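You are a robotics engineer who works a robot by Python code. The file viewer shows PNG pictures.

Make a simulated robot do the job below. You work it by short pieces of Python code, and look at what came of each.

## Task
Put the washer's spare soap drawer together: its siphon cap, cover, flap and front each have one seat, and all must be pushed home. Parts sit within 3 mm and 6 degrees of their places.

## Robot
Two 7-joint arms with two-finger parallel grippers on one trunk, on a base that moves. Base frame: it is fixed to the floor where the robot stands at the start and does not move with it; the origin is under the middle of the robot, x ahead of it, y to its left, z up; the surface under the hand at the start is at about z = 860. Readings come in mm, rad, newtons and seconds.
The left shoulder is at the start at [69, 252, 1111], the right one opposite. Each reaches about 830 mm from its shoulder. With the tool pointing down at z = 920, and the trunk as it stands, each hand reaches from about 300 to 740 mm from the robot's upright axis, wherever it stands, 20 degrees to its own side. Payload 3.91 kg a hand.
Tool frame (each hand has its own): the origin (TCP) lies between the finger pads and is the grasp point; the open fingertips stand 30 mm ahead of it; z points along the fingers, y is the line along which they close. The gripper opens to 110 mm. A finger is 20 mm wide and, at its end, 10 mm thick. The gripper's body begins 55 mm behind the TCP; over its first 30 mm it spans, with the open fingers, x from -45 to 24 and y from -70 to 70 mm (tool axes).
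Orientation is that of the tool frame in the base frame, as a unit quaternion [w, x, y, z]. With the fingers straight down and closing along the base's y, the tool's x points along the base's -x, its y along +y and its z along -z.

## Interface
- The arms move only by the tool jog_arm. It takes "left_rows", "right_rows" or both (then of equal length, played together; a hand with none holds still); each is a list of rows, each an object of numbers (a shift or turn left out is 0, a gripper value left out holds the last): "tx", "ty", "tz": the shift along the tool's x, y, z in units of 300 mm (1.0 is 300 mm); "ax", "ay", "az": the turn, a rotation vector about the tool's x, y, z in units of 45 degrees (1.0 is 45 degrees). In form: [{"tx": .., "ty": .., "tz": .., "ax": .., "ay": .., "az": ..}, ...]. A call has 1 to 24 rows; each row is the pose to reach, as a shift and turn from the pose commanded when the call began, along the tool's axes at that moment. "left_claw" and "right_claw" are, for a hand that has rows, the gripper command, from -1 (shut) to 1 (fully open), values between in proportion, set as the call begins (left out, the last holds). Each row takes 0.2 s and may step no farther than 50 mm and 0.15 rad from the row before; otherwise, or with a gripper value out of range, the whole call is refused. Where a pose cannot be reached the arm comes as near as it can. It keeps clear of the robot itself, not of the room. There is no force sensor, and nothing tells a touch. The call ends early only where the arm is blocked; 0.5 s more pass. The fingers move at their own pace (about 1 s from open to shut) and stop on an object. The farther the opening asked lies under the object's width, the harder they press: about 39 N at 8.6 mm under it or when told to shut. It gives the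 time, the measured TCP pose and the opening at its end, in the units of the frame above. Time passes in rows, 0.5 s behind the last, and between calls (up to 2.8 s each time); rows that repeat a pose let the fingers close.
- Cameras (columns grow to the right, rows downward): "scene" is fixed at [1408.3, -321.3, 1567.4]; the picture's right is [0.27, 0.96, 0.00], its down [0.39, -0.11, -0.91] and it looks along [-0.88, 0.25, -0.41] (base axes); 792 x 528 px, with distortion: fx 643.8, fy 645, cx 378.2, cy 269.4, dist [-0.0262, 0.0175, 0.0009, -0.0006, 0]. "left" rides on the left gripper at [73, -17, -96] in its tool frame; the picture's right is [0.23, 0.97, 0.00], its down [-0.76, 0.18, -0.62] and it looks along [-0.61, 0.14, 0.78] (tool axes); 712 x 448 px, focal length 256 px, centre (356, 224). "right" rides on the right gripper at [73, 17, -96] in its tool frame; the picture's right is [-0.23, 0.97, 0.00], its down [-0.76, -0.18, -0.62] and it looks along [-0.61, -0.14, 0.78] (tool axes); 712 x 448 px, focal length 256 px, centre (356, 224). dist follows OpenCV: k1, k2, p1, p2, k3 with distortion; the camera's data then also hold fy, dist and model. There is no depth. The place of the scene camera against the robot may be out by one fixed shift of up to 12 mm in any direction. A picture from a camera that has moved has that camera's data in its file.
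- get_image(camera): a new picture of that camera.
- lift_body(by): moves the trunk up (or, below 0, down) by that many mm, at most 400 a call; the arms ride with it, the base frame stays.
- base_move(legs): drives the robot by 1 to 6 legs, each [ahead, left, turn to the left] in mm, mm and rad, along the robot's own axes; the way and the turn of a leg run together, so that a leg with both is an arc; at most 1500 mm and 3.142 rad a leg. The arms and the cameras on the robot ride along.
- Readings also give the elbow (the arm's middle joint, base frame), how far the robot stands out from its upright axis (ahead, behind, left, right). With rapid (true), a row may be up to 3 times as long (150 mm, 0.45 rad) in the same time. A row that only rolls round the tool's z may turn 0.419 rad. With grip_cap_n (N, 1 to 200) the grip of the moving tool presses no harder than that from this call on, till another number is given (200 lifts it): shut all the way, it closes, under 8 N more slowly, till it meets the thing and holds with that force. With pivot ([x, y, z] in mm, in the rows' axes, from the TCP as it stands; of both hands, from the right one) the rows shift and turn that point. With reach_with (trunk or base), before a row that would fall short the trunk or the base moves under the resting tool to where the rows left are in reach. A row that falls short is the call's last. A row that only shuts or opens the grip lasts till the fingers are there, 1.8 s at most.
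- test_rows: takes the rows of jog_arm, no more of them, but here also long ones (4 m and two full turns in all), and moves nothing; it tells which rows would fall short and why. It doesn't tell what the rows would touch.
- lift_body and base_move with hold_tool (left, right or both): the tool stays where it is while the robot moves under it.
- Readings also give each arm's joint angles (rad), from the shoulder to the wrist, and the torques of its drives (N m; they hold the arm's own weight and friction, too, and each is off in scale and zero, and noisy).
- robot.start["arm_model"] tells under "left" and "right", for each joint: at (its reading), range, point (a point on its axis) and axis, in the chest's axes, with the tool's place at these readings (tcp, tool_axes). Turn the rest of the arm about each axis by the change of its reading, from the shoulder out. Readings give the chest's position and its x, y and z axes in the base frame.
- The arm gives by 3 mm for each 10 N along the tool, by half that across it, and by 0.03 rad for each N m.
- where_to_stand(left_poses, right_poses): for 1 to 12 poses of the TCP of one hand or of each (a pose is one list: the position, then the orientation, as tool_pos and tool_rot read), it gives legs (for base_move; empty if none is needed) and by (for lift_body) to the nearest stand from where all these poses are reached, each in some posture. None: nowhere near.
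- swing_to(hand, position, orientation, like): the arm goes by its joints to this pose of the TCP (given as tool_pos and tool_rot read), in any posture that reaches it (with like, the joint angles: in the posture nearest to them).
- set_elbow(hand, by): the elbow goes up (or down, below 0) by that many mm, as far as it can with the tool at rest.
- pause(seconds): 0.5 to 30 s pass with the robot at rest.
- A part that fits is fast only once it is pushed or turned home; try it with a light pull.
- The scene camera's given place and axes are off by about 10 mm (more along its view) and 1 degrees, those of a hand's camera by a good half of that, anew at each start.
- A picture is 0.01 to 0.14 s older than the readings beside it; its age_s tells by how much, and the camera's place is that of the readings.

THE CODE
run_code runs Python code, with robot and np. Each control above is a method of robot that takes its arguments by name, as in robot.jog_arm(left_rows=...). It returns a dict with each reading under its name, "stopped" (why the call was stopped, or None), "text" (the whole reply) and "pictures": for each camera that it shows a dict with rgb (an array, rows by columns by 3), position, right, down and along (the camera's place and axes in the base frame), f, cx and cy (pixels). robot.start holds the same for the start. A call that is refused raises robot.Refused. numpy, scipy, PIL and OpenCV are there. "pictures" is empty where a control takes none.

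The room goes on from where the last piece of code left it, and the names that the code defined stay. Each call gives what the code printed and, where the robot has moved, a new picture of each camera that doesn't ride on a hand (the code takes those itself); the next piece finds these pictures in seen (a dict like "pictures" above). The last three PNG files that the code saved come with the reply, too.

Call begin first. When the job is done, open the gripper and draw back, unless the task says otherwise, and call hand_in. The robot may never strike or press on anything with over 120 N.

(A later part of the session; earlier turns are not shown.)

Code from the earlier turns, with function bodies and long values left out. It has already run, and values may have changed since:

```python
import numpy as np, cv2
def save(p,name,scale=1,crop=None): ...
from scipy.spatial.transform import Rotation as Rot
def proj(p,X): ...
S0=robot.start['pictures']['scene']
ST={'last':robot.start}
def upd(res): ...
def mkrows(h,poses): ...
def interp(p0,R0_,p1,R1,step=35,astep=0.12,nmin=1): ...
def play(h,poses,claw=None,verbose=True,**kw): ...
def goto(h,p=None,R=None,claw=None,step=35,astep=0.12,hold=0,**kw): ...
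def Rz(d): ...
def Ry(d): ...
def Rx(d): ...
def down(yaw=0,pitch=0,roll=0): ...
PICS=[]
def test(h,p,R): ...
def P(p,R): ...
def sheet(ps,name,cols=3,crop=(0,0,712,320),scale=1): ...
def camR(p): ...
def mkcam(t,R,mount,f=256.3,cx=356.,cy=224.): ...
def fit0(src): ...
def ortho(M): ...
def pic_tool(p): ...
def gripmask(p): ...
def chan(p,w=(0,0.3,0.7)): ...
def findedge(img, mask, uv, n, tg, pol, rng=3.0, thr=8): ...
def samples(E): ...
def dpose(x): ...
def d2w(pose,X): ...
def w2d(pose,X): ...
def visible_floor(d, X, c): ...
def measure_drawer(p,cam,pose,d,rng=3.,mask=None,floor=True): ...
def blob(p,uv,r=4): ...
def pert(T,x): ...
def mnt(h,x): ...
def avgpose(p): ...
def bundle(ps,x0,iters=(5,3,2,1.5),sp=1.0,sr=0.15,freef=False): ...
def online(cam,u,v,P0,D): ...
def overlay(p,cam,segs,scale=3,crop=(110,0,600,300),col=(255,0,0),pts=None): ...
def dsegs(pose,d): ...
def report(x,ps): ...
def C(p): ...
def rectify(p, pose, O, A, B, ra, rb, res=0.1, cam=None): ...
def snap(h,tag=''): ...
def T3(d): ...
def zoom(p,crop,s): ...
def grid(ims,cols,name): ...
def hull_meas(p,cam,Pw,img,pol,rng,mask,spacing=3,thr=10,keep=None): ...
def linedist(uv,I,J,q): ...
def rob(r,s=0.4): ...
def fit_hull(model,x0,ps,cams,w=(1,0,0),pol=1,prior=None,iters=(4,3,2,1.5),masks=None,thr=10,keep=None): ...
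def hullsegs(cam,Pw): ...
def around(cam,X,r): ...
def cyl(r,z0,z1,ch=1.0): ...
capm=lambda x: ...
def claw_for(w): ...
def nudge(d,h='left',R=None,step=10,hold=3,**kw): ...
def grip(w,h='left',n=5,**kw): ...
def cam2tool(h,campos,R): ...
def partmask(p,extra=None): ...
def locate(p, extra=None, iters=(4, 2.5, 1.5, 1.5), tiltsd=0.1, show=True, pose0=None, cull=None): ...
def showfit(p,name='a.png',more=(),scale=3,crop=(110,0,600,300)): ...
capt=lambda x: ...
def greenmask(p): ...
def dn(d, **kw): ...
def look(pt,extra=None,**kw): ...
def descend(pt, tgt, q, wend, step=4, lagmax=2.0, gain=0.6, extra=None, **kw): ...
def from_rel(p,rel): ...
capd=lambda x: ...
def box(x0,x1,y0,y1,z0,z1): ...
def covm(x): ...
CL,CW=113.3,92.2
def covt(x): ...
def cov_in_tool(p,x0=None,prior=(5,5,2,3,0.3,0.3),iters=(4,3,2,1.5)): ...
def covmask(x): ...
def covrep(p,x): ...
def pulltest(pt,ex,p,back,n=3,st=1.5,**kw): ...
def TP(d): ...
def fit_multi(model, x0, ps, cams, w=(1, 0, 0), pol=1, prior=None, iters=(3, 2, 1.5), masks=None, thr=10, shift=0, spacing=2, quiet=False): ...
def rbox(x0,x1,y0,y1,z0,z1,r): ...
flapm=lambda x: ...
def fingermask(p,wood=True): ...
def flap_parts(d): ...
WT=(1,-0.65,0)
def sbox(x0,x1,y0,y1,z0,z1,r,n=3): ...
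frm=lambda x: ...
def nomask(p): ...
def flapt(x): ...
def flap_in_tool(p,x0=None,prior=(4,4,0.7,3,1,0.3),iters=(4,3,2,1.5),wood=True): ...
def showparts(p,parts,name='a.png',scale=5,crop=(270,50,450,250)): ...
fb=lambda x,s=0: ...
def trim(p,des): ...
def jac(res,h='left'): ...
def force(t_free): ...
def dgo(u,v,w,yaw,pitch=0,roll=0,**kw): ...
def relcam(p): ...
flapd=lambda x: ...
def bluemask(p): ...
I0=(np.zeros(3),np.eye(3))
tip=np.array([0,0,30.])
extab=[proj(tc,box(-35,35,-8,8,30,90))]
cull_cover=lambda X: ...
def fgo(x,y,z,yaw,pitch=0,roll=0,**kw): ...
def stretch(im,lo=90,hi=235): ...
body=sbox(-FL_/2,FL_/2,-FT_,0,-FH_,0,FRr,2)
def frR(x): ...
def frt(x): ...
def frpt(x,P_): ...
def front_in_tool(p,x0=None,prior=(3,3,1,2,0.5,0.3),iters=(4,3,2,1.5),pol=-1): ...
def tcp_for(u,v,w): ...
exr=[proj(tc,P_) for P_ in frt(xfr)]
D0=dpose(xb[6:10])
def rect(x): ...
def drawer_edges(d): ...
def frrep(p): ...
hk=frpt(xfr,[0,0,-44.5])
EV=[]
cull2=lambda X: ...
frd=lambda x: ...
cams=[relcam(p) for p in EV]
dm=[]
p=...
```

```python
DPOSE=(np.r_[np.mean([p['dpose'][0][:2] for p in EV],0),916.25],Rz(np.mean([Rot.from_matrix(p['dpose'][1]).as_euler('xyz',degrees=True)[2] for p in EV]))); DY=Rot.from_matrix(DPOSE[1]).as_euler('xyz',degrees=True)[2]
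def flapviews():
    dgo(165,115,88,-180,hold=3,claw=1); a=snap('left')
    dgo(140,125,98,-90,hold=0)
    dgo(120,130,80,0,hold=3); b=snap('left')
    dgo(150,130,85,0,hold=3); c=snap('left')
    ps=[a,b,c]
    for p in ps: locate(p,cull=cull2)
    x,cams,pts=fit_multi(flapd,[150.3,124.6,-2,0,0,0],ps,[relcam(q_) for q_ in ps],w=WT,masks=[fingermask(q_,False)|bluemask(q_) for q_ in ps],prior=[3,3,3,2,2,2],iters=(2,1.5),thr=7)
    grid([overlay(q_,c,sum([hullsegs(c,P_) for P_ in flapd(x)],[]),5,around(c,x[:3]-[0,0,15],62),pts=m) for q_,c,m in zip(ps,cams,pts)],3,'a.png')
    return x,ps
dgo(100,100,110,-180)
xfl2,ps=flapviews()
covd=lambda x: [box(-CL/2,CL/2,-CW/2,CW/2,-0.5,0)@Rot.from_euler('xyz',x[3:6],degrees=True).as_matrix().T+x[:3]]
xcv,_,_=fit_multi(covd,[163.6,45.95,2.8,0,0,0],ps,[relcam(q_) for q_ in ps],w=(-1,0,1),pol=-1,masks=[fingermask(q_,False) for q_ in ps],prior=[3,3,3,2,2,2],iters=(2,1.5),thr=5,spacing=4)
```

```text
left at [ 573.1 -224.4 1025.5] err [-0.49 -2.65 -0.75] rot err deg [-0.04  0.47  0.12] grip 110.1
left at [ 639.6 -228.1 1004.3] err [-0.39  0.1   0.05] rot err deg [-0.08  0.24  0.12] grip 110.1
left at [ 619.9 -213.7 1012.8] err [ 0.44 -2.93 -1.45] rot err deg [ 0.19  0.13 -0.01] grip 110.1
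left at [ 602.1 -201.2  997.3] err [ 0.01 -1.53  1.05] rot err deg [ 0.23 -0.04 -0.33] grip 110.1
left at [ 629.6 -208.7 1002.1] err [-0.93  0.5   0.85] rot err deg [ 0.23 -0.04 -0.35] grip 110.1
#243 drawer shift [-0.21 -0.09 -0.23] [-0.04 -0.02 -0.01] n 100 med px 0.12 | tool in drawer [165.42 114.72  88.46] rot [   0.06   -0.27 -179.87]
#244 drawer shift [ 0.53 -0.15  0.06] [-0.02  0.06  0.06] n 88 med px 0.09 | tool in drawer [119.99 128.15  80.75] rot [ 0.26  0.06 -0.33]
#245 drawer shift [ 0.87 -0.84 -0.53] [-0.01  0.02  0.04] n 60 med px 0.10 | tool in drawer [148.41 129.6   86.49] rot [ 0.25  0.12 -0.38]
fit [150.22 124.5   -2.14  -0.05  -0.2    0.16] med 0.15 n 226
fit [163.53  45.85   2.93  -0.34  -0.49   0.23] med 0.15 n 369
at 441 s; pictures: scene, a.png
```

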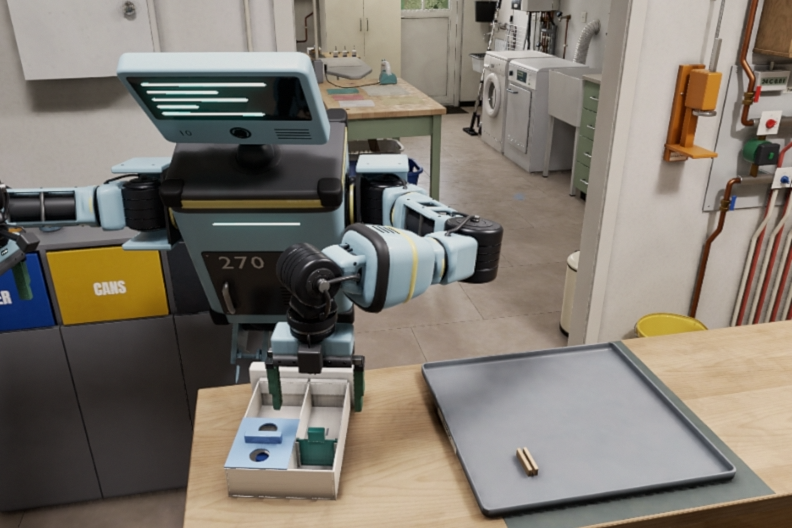

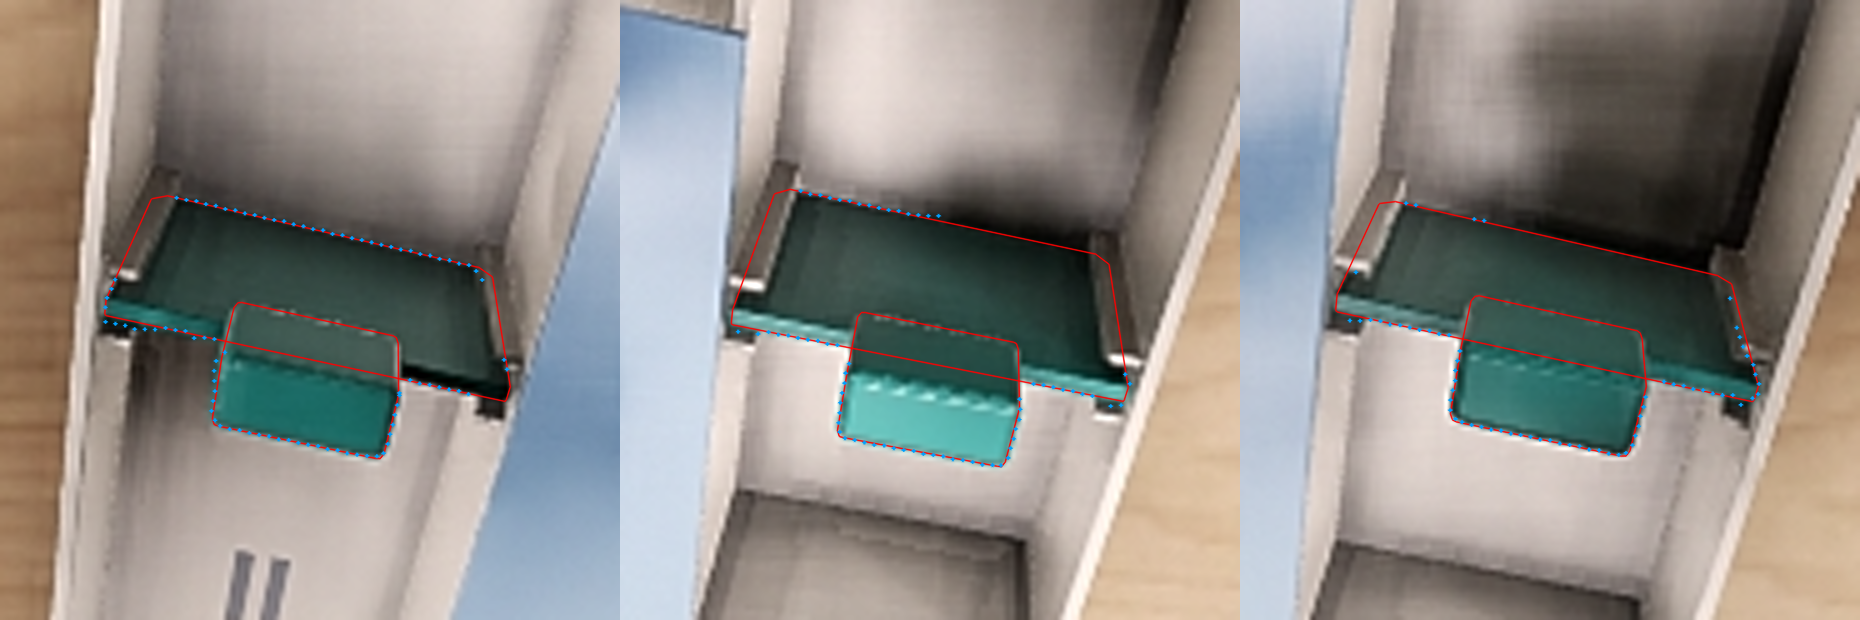

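```python
dgo(150.2,124.5,90,-90,claw=-1,hold=3)
dgo(150.2,124.5,56,-90,hold=3,step=8)
p,q=look(tip,extab,cull=cull2)
tg2=np.array([150.2,124.5,20.5])
dn((tg2-q)*[0.7,0.7,1],verbose=False,step=2); p,q=look(tip,extab,cull=cull2)
t_free=np.array(ST['last']['left_joint torques']); tot=0
for i in range(7):
    d=(tg2-q)*0.3 if q[2]>19 else np.zeros(3)
    res=dn([d[0],d[1],-3.5],verbose=False,step=1,hold=3); tot+=3.5; p,q=look(tip,extab,cull=cull2); F=force(t_free); print('   F',F)
    if res['stopped'] or F[2]<-27: break
dn([0,0,tot+5],verbose=False,step=2,hold=0)
dn([0,0,45],step=10,hold=0)
xfl3,ps=flapviews()
```

```text
left at [ 628.4 -214.7 1006.2] err [-0.57 -0.22 -0.05] rot err deg [0.35 0.11 0.06] grip 0.0
left at [ 629.  -214.8  971.8] err [ 0.03 -0.32 -0.45] rot err deg [0.35 0.11 0.15] grip 0.0
#246 drawer shift [ 0.36  0.45 -0.55] [0.01 0.02 0.07] n 90 med px 0.09 | tool in drawer [150.94 123.47  56.35] rot [ -0.16   0.29 -89.93]
   point in drawer [150.86 123.62  26.35] | read - cmd (drawer axes) [ 0.91 -0.44 -0.21] torques [17.57, -1.58, 8.73, -0.14, -0.17, -0.28, -0.07]
#247 drawer shift [-0.63  0.13 -0.49] [-0.    0.04  0.08] n 85 med px 0.10 | tool in drawer [149.76 124.67  50.3 ] rot [ -0.2    0.27 -89.94]
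   point in drawer [149.65 124.81  20.3 ] | read - cmd (drawer axes) [-0.65 -0.46 -0.37] torques [18.32, -1.22, 8.5, -0.1, -0.15, -0.21, -0.1]
#248 drawer shift [-1.37 -0.54 -0.13] [0.02 0.02 0.06] n 87 med px 0.08 | tool in drawer [150.82 123.61  47.29] rot [ -0.23   0.3  -89.95]
   point in drawer [150.7  123.77  17.29] | read - cmd (drawer axes) [-0.23 -2.32  0.5 ] torques [17.91, -0.93, 8.59, 0.41, -0.15, -0.22, -0.04]
   F [-1.22  0.84  0.01]
#249 drawer shift [-0.34 -0.22 -0.67] [0.04 0.02 0.1 ] n 87 med px 0.10 | tool in drawer [150.8  123.81  46.82] rot [ -0.02   0.09 -89.94]
   point in drawer [150.79 123.85  16.82] | read - cmd (drawer axes) [ 0.6  -1.49  3.  ] torques [13.54, -0.73, 5.1, -0.31, -0.36, -0.26, -0.03]
   F [ 0.51  0.72 -9.81]
#250 drawer shift [-0.    0.14 -0.47] [0.02 0.01 0.07] n 88 med px 0.08 | tool in drawer [150.47 123.82  46.87] rot [  0.21   0.11 -89.91]
   point in drawer [150.58 123.88  16.87] | read - cmd (drawer axes) [ 0.48 -1.03  6.75] torques [11.3, -2.14, 3.57, 0.05, -0.03, 0.03, -0.06]
   F [ -0.35  -1.7  -14.64]
#251 drawer shift [-0.09  0.15 -0.4 ] [0.02 0.01 0.09] n 88 med px 0.09 | tool in drawer [150.52 123.8   46.81] rot [  0.24   0.1  -89.92]
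   point in drawer [150.64 123.85  16.81] | read - cmd (drawer axes) [ 0.43 -1.06 10.26] torques [9.26, -2.08, 2.57, 0.22, -0.06, 0.16, -0.05]
   F [ -0.58  -1.78 -18.38]
#252 drawer shift [-0.45 -0.19 -0.38] [0.02 0.04 0.06] n 81 med px 0.10 | tool in drawer [149.79 123.83  46.84] rot [  0.52   0.06 -89.92]
   point in drawer [150.06 123.86  16.84] | read - cmd (drawer axes) [-0.49 -1.48 13.79] torques [6.47, -1.61, 0.4, 0.34, -0.06, -0.08, -0.05]
   F [ -1.33  -0.4  -23.78]
#253 drawer shift [-0.25 -0.73 -1.25] [0.03 0.03 0.07] n 83 med px 0.10 | tool in drawer [150.47 123.82  46.97] rot [  0.44   0.14 -89.91]
   point in drawer [150.7  123.89  16.97] | read - cmd (drawer axes) [ 0.54 -1.94 16.56] torques [3.14, -3.37, -2.29, -0.14, -0.15, 0.62, -0.06]
   F [  1.05  -4.94 -32.46]
left at [ 628.4 -215.1 1017.9] err [-0.46 -1.21  1.5 ] rot err deg [0.35 0.11 0.15] grip 0.0
left at [ 637.6 -230.3 1003.1] err [-2.39 -2.1  -1.15] rot err deg [ 0.13  0.09 -0.1 ] grip 109.5
left at [ 619.1 -210.1 1015.5] err [-0.36  0.67  1.25] rot err deg [0.05 0.32 0.15] grip 109.5
left at [ 602.  -198.6  995.3] err [-0.09  1.07 -0.95] rot err deg [0.13 0.09 0.01] grip 109.5
left at [ 631.6 -208.2 1000.4] err [ 1.07  1.   -0.85] rot err deg [ 0.   0.  -0.1] grip 109.5
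#254 drawer shift [-1.4  -0.81 -0.13] [-0.04 -0.01  0.13] n 99 med px 0.12 | tool in drawer [165.17 113.18  87.95] rot [ -0.12  -0.19 179.79]
#255 drawer shift [-0.06 -0.27 -0.82] [-0.    0.05  0.01] n 83 med px 0.11 | tool in drawer [120.37 130.47  80.29] rot [0.07 0.06 0.01]
#256 drawer shift [-0.32 -0.81 -1.25] [-0.01  0.01 -0.02] n 56 med px 0.07 | tool in drawer [151.25 131.44  85.65] rot [-0.01  0.04 -0.06]
fit [150.16 125.17  -2.03  -0.01  -0.62   0.11] med 0.2 n 235
at 472 s; pictures: scene, a.png
```

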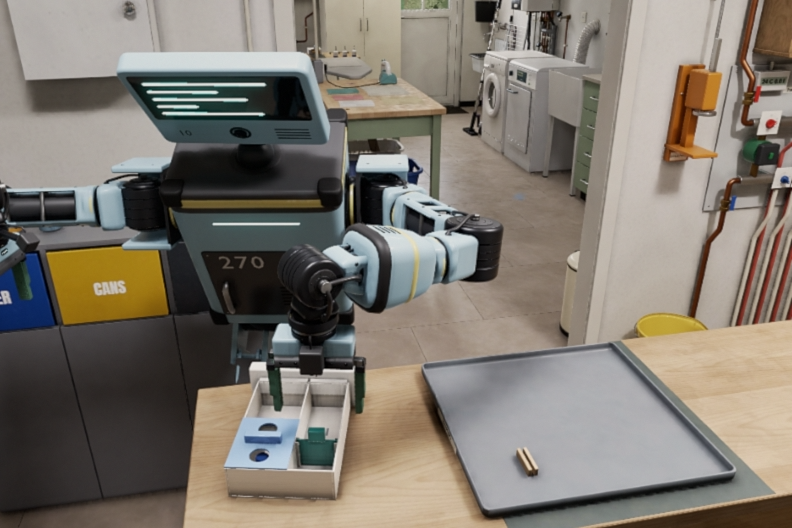

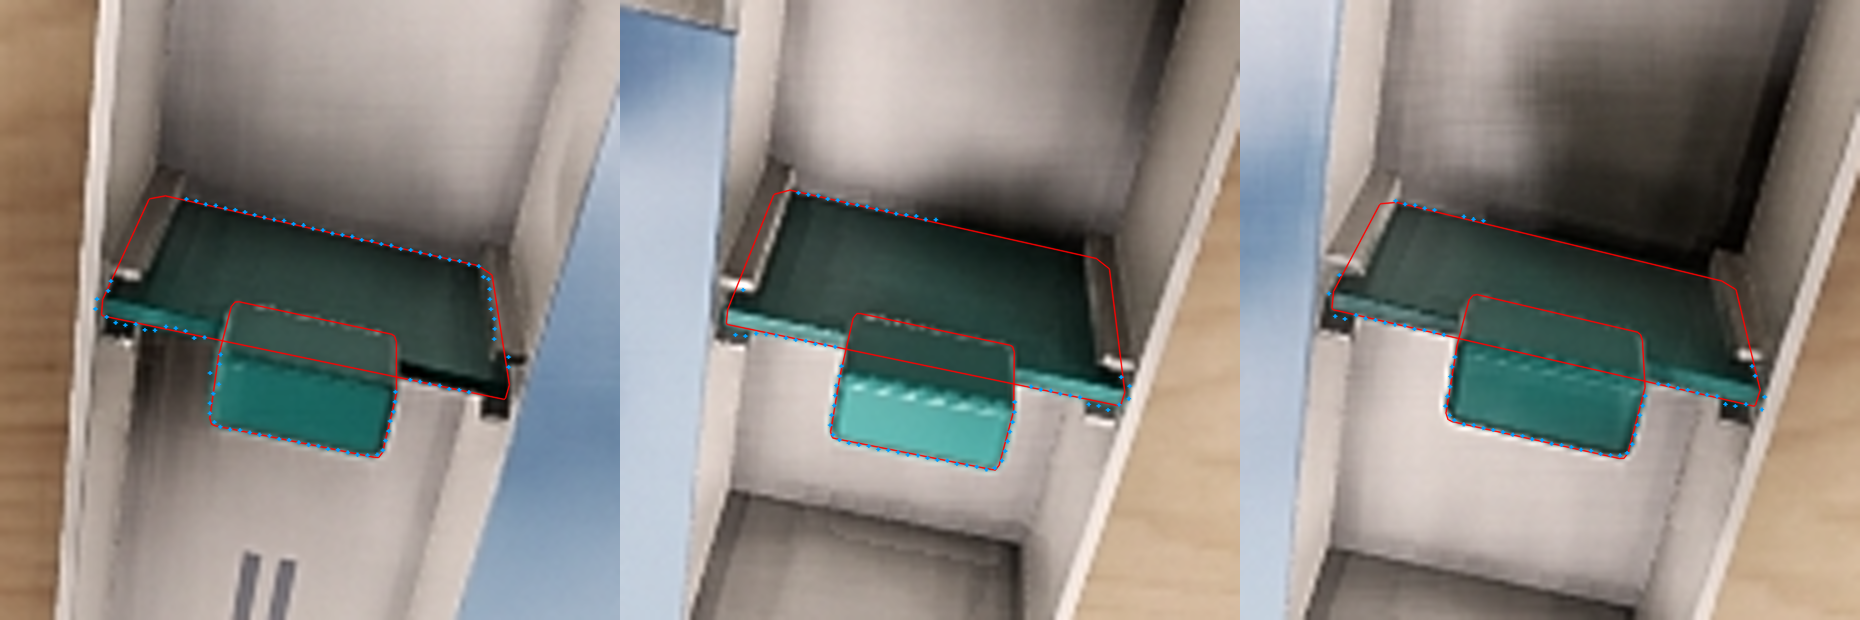

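```python
dgo(100,90,180,0,claw=1,hold=2); p=snap('left'); locate(p,cull=cull2); save(p,'a.png',3,(160,0,560,270))
print('drawer moved',p['dpose'][0]-D0[0],Rot.from_matrix(p['dpose'][1]@D0[1].T).as_rotvec(degrees=True))
goto('left',[450,-20,1115],down(-18),hold=2)
upd(robot.pause(seconds=2))
s=snap('scene')
grid([zoom(S0,(200,330,760,528),3),zoom(s,(200,330,760,528),3)],1,'b.png')
print(ST['last']['left_grip_width'],ST['last']['right_grip_width'])
```

```text
left at [ 568.5 -228.6 1096.5] err [-1.91  2.63  0.25] rot err deg [ 0.09 -0.13 -0.1 ] grip 109.5
#257 drawer shift [-0.01 -0.51 -0.81] [ 0.01  0.01 -0.05] n 102 med px 0.07 | tool in drawer [ 98.27  92.24 181.1 ] rot [ 0.12 -0.04 -0.05]
drawer moved [-2.84  0.26 -0.8 ] [ 0.01  0.01 -0.26]
left at [ 449.3  -22.1 1116.8] err [-0.7 -2.1  1.8] rot err deg [-0.1   0.13 -0.06] grip 109.5
Traceback (most recent call last):
  File "code83", line 7, in <module>
    grid([zoom(S0,(200,330,760,528),3),zoom(s,(200,330,760,528),3)],1,'b.png')
          ~~~~^^^^^^^^^^^^^^^^^^^^^^^^
  File "code22", line 22, in zoom
    cv2.putText(im,'#%d'%p['id'],(im.shape[1]-50,im.shape[0]-15),0,0.5,(0,0,255),1)
                         ~^^^^^^
KeyError: 'id'
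at 478 s; pictures: scene, a.png
```

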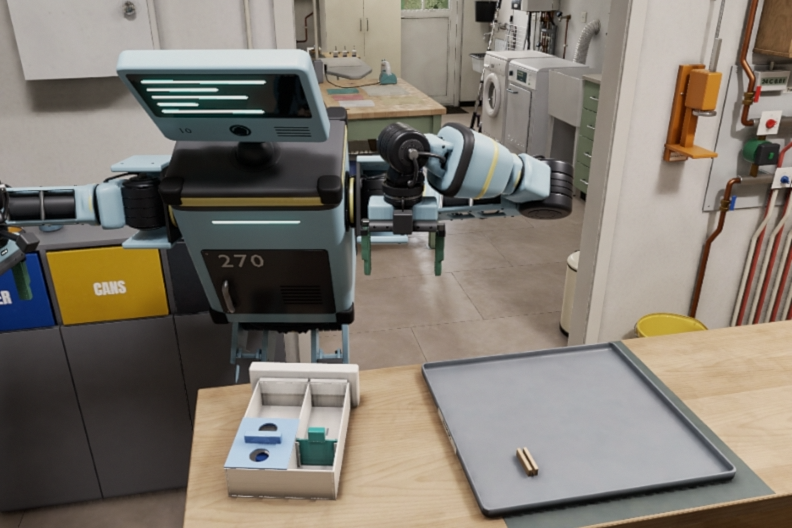

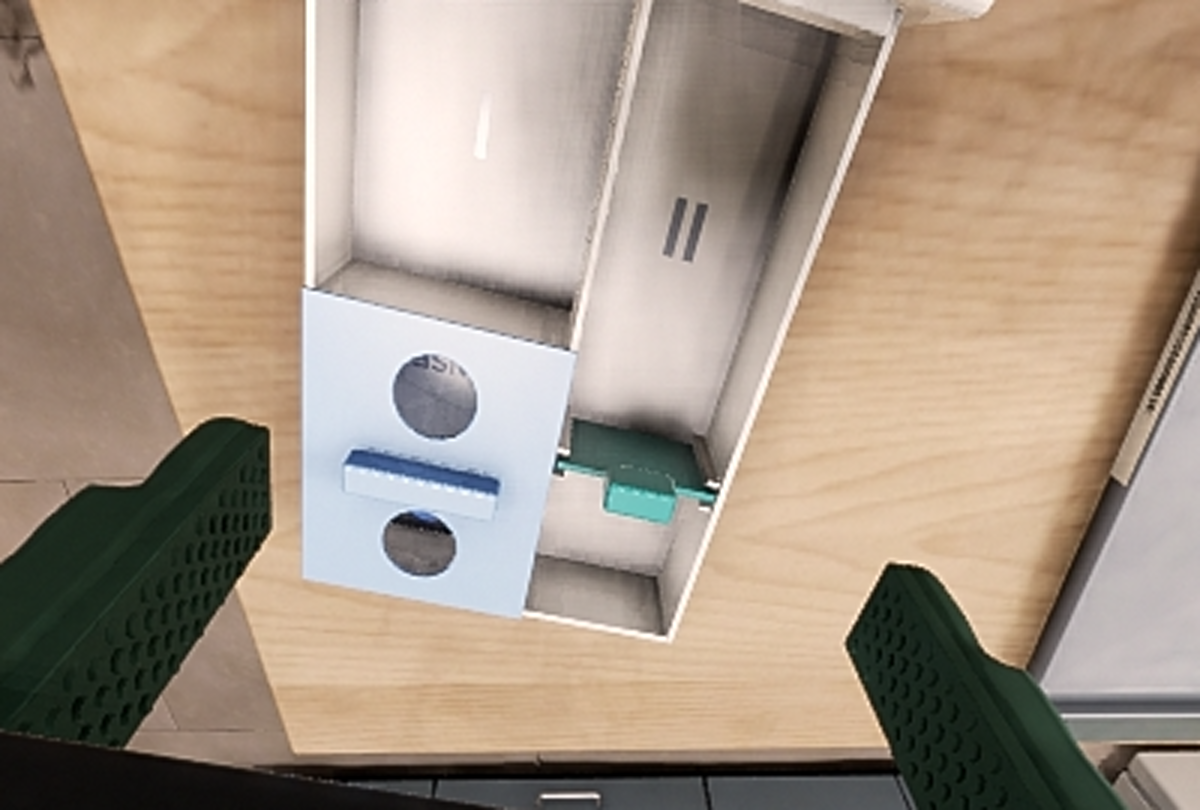

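```python
grid([zoom(PICS[2],(200,330,760,528),3),zoom(s,(200,330,760,528),3)],1,'b.png')
ims=[]
for i,cr in ((15,(630,0,712,140)),(17,(540,80,610,220)),(25,(30,0,140,140))):
    im=cv2.resize(np.ascontiguousarray(PICS[i]['rgb'][cr[1]:cr[3],cr[0]:cr[2]]),None,fx=6,fy=6,interpolation=cv2.INTER_CUBIC); ims.append(np.ascontiguousarray(np.rot90(im,1 if i!=25 else 3)))
grid(ims,2,'a.png')
print(ST['last']['left_grip_width'],ST['last']['right_grip_width'])
```

```text
109.5 109.9
at 478 s; pictures: b.png, a.png
```

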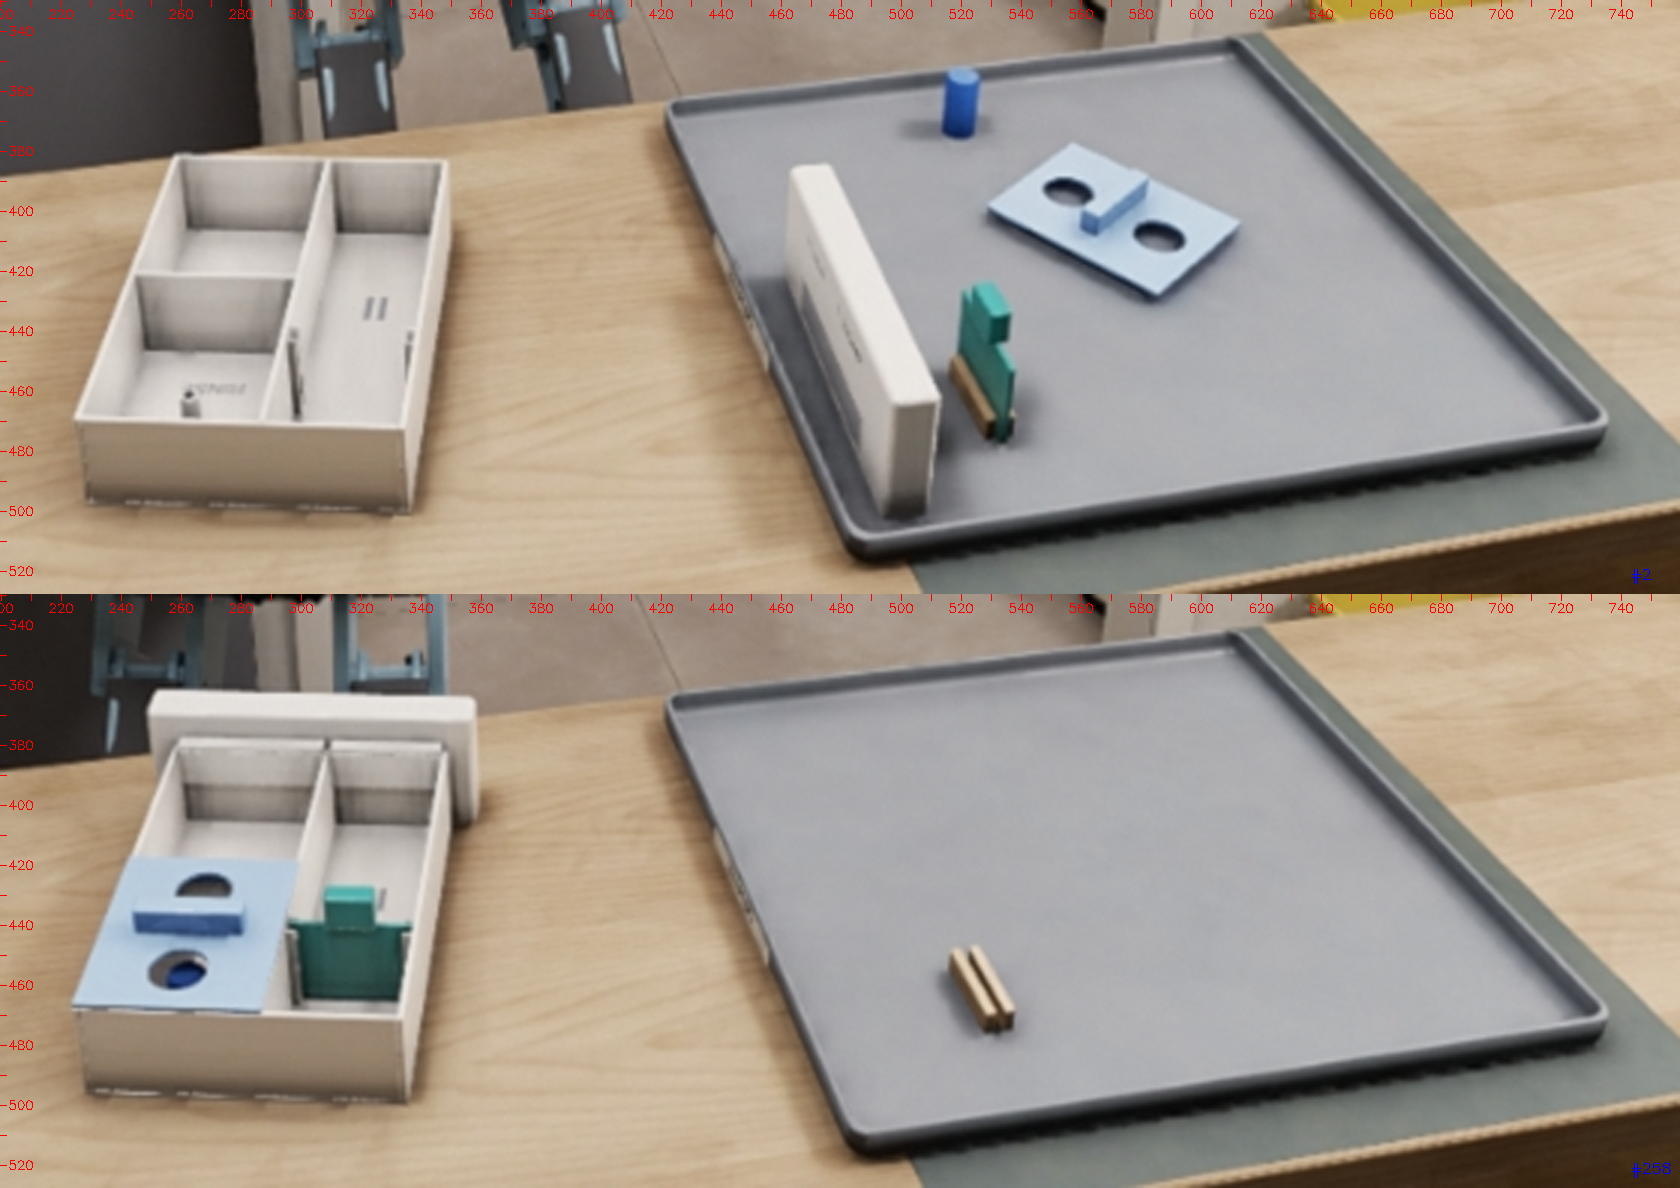

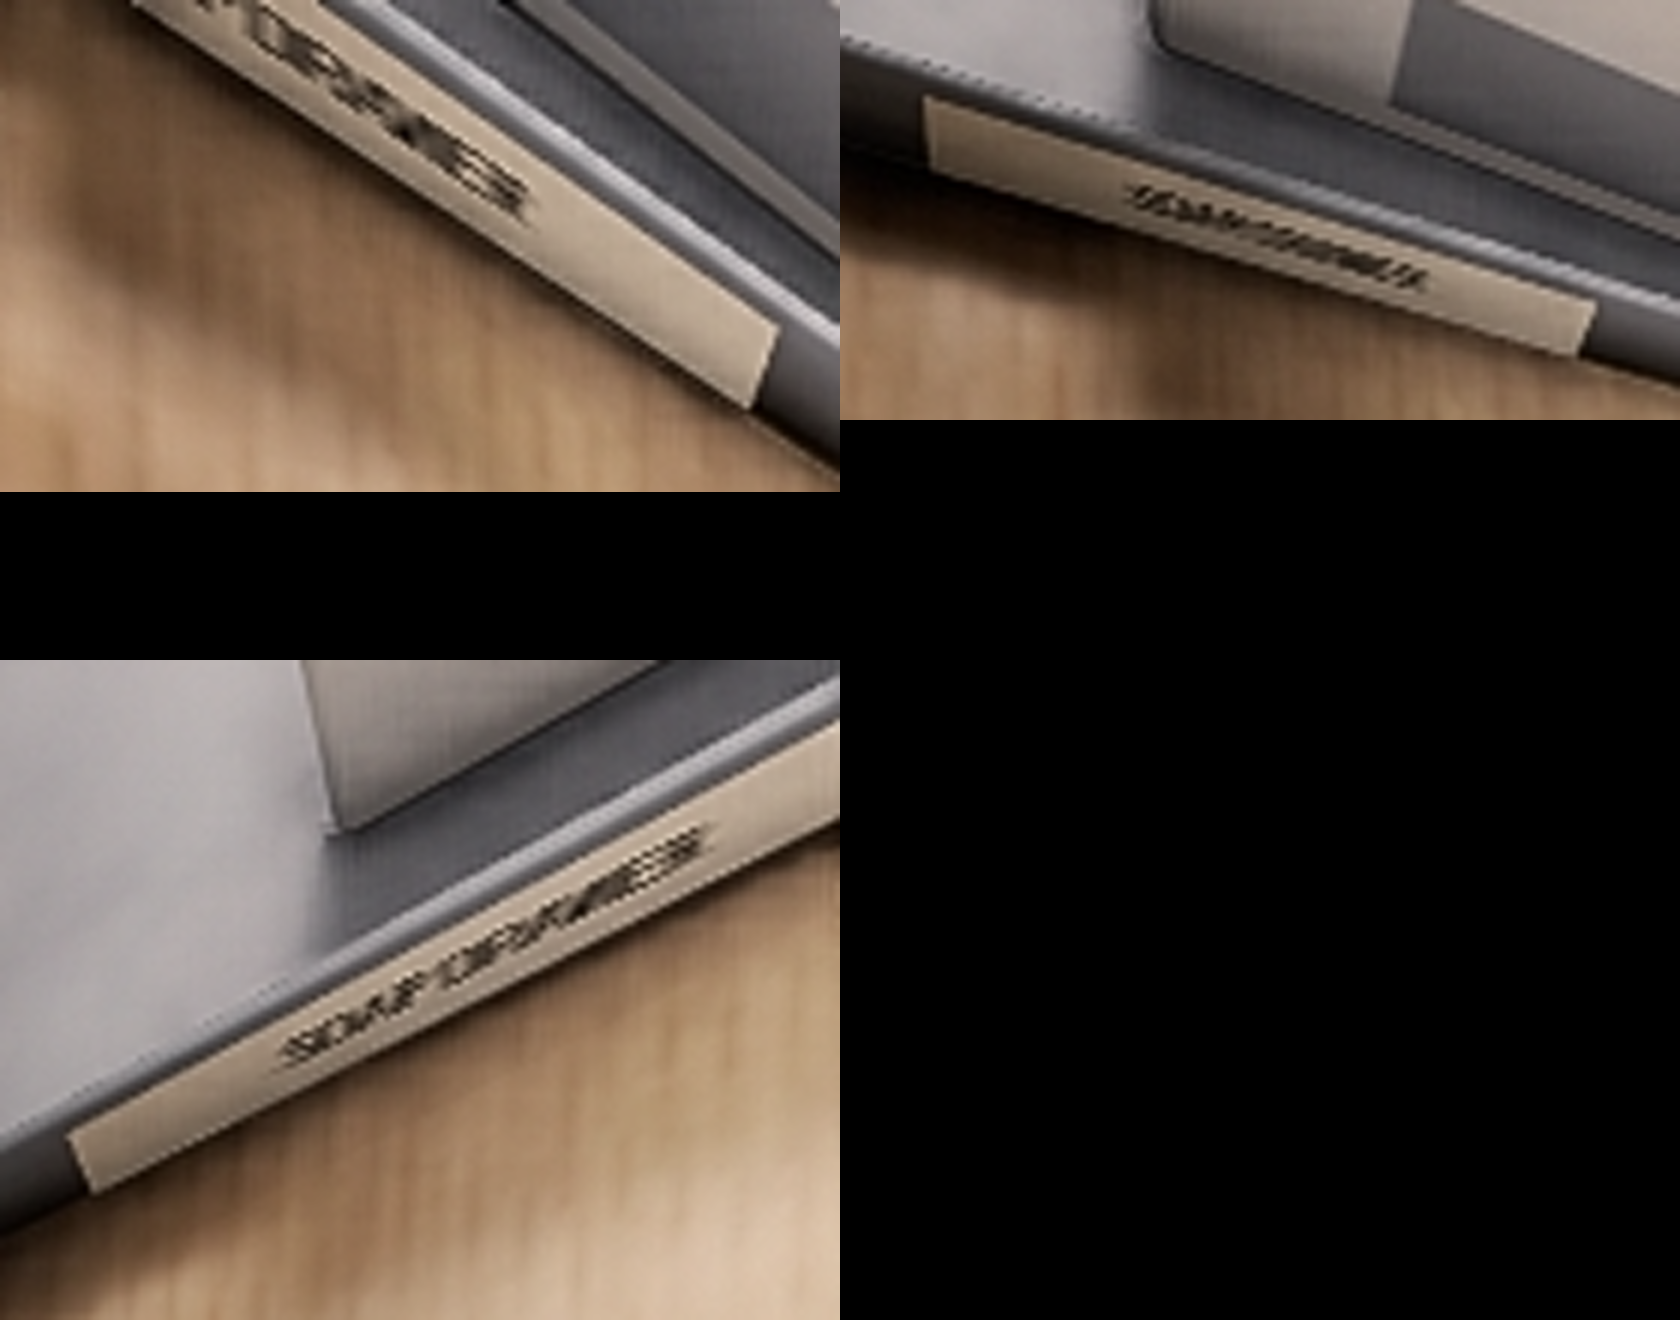

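Request:
hand_in()

```text
Handed in.
```

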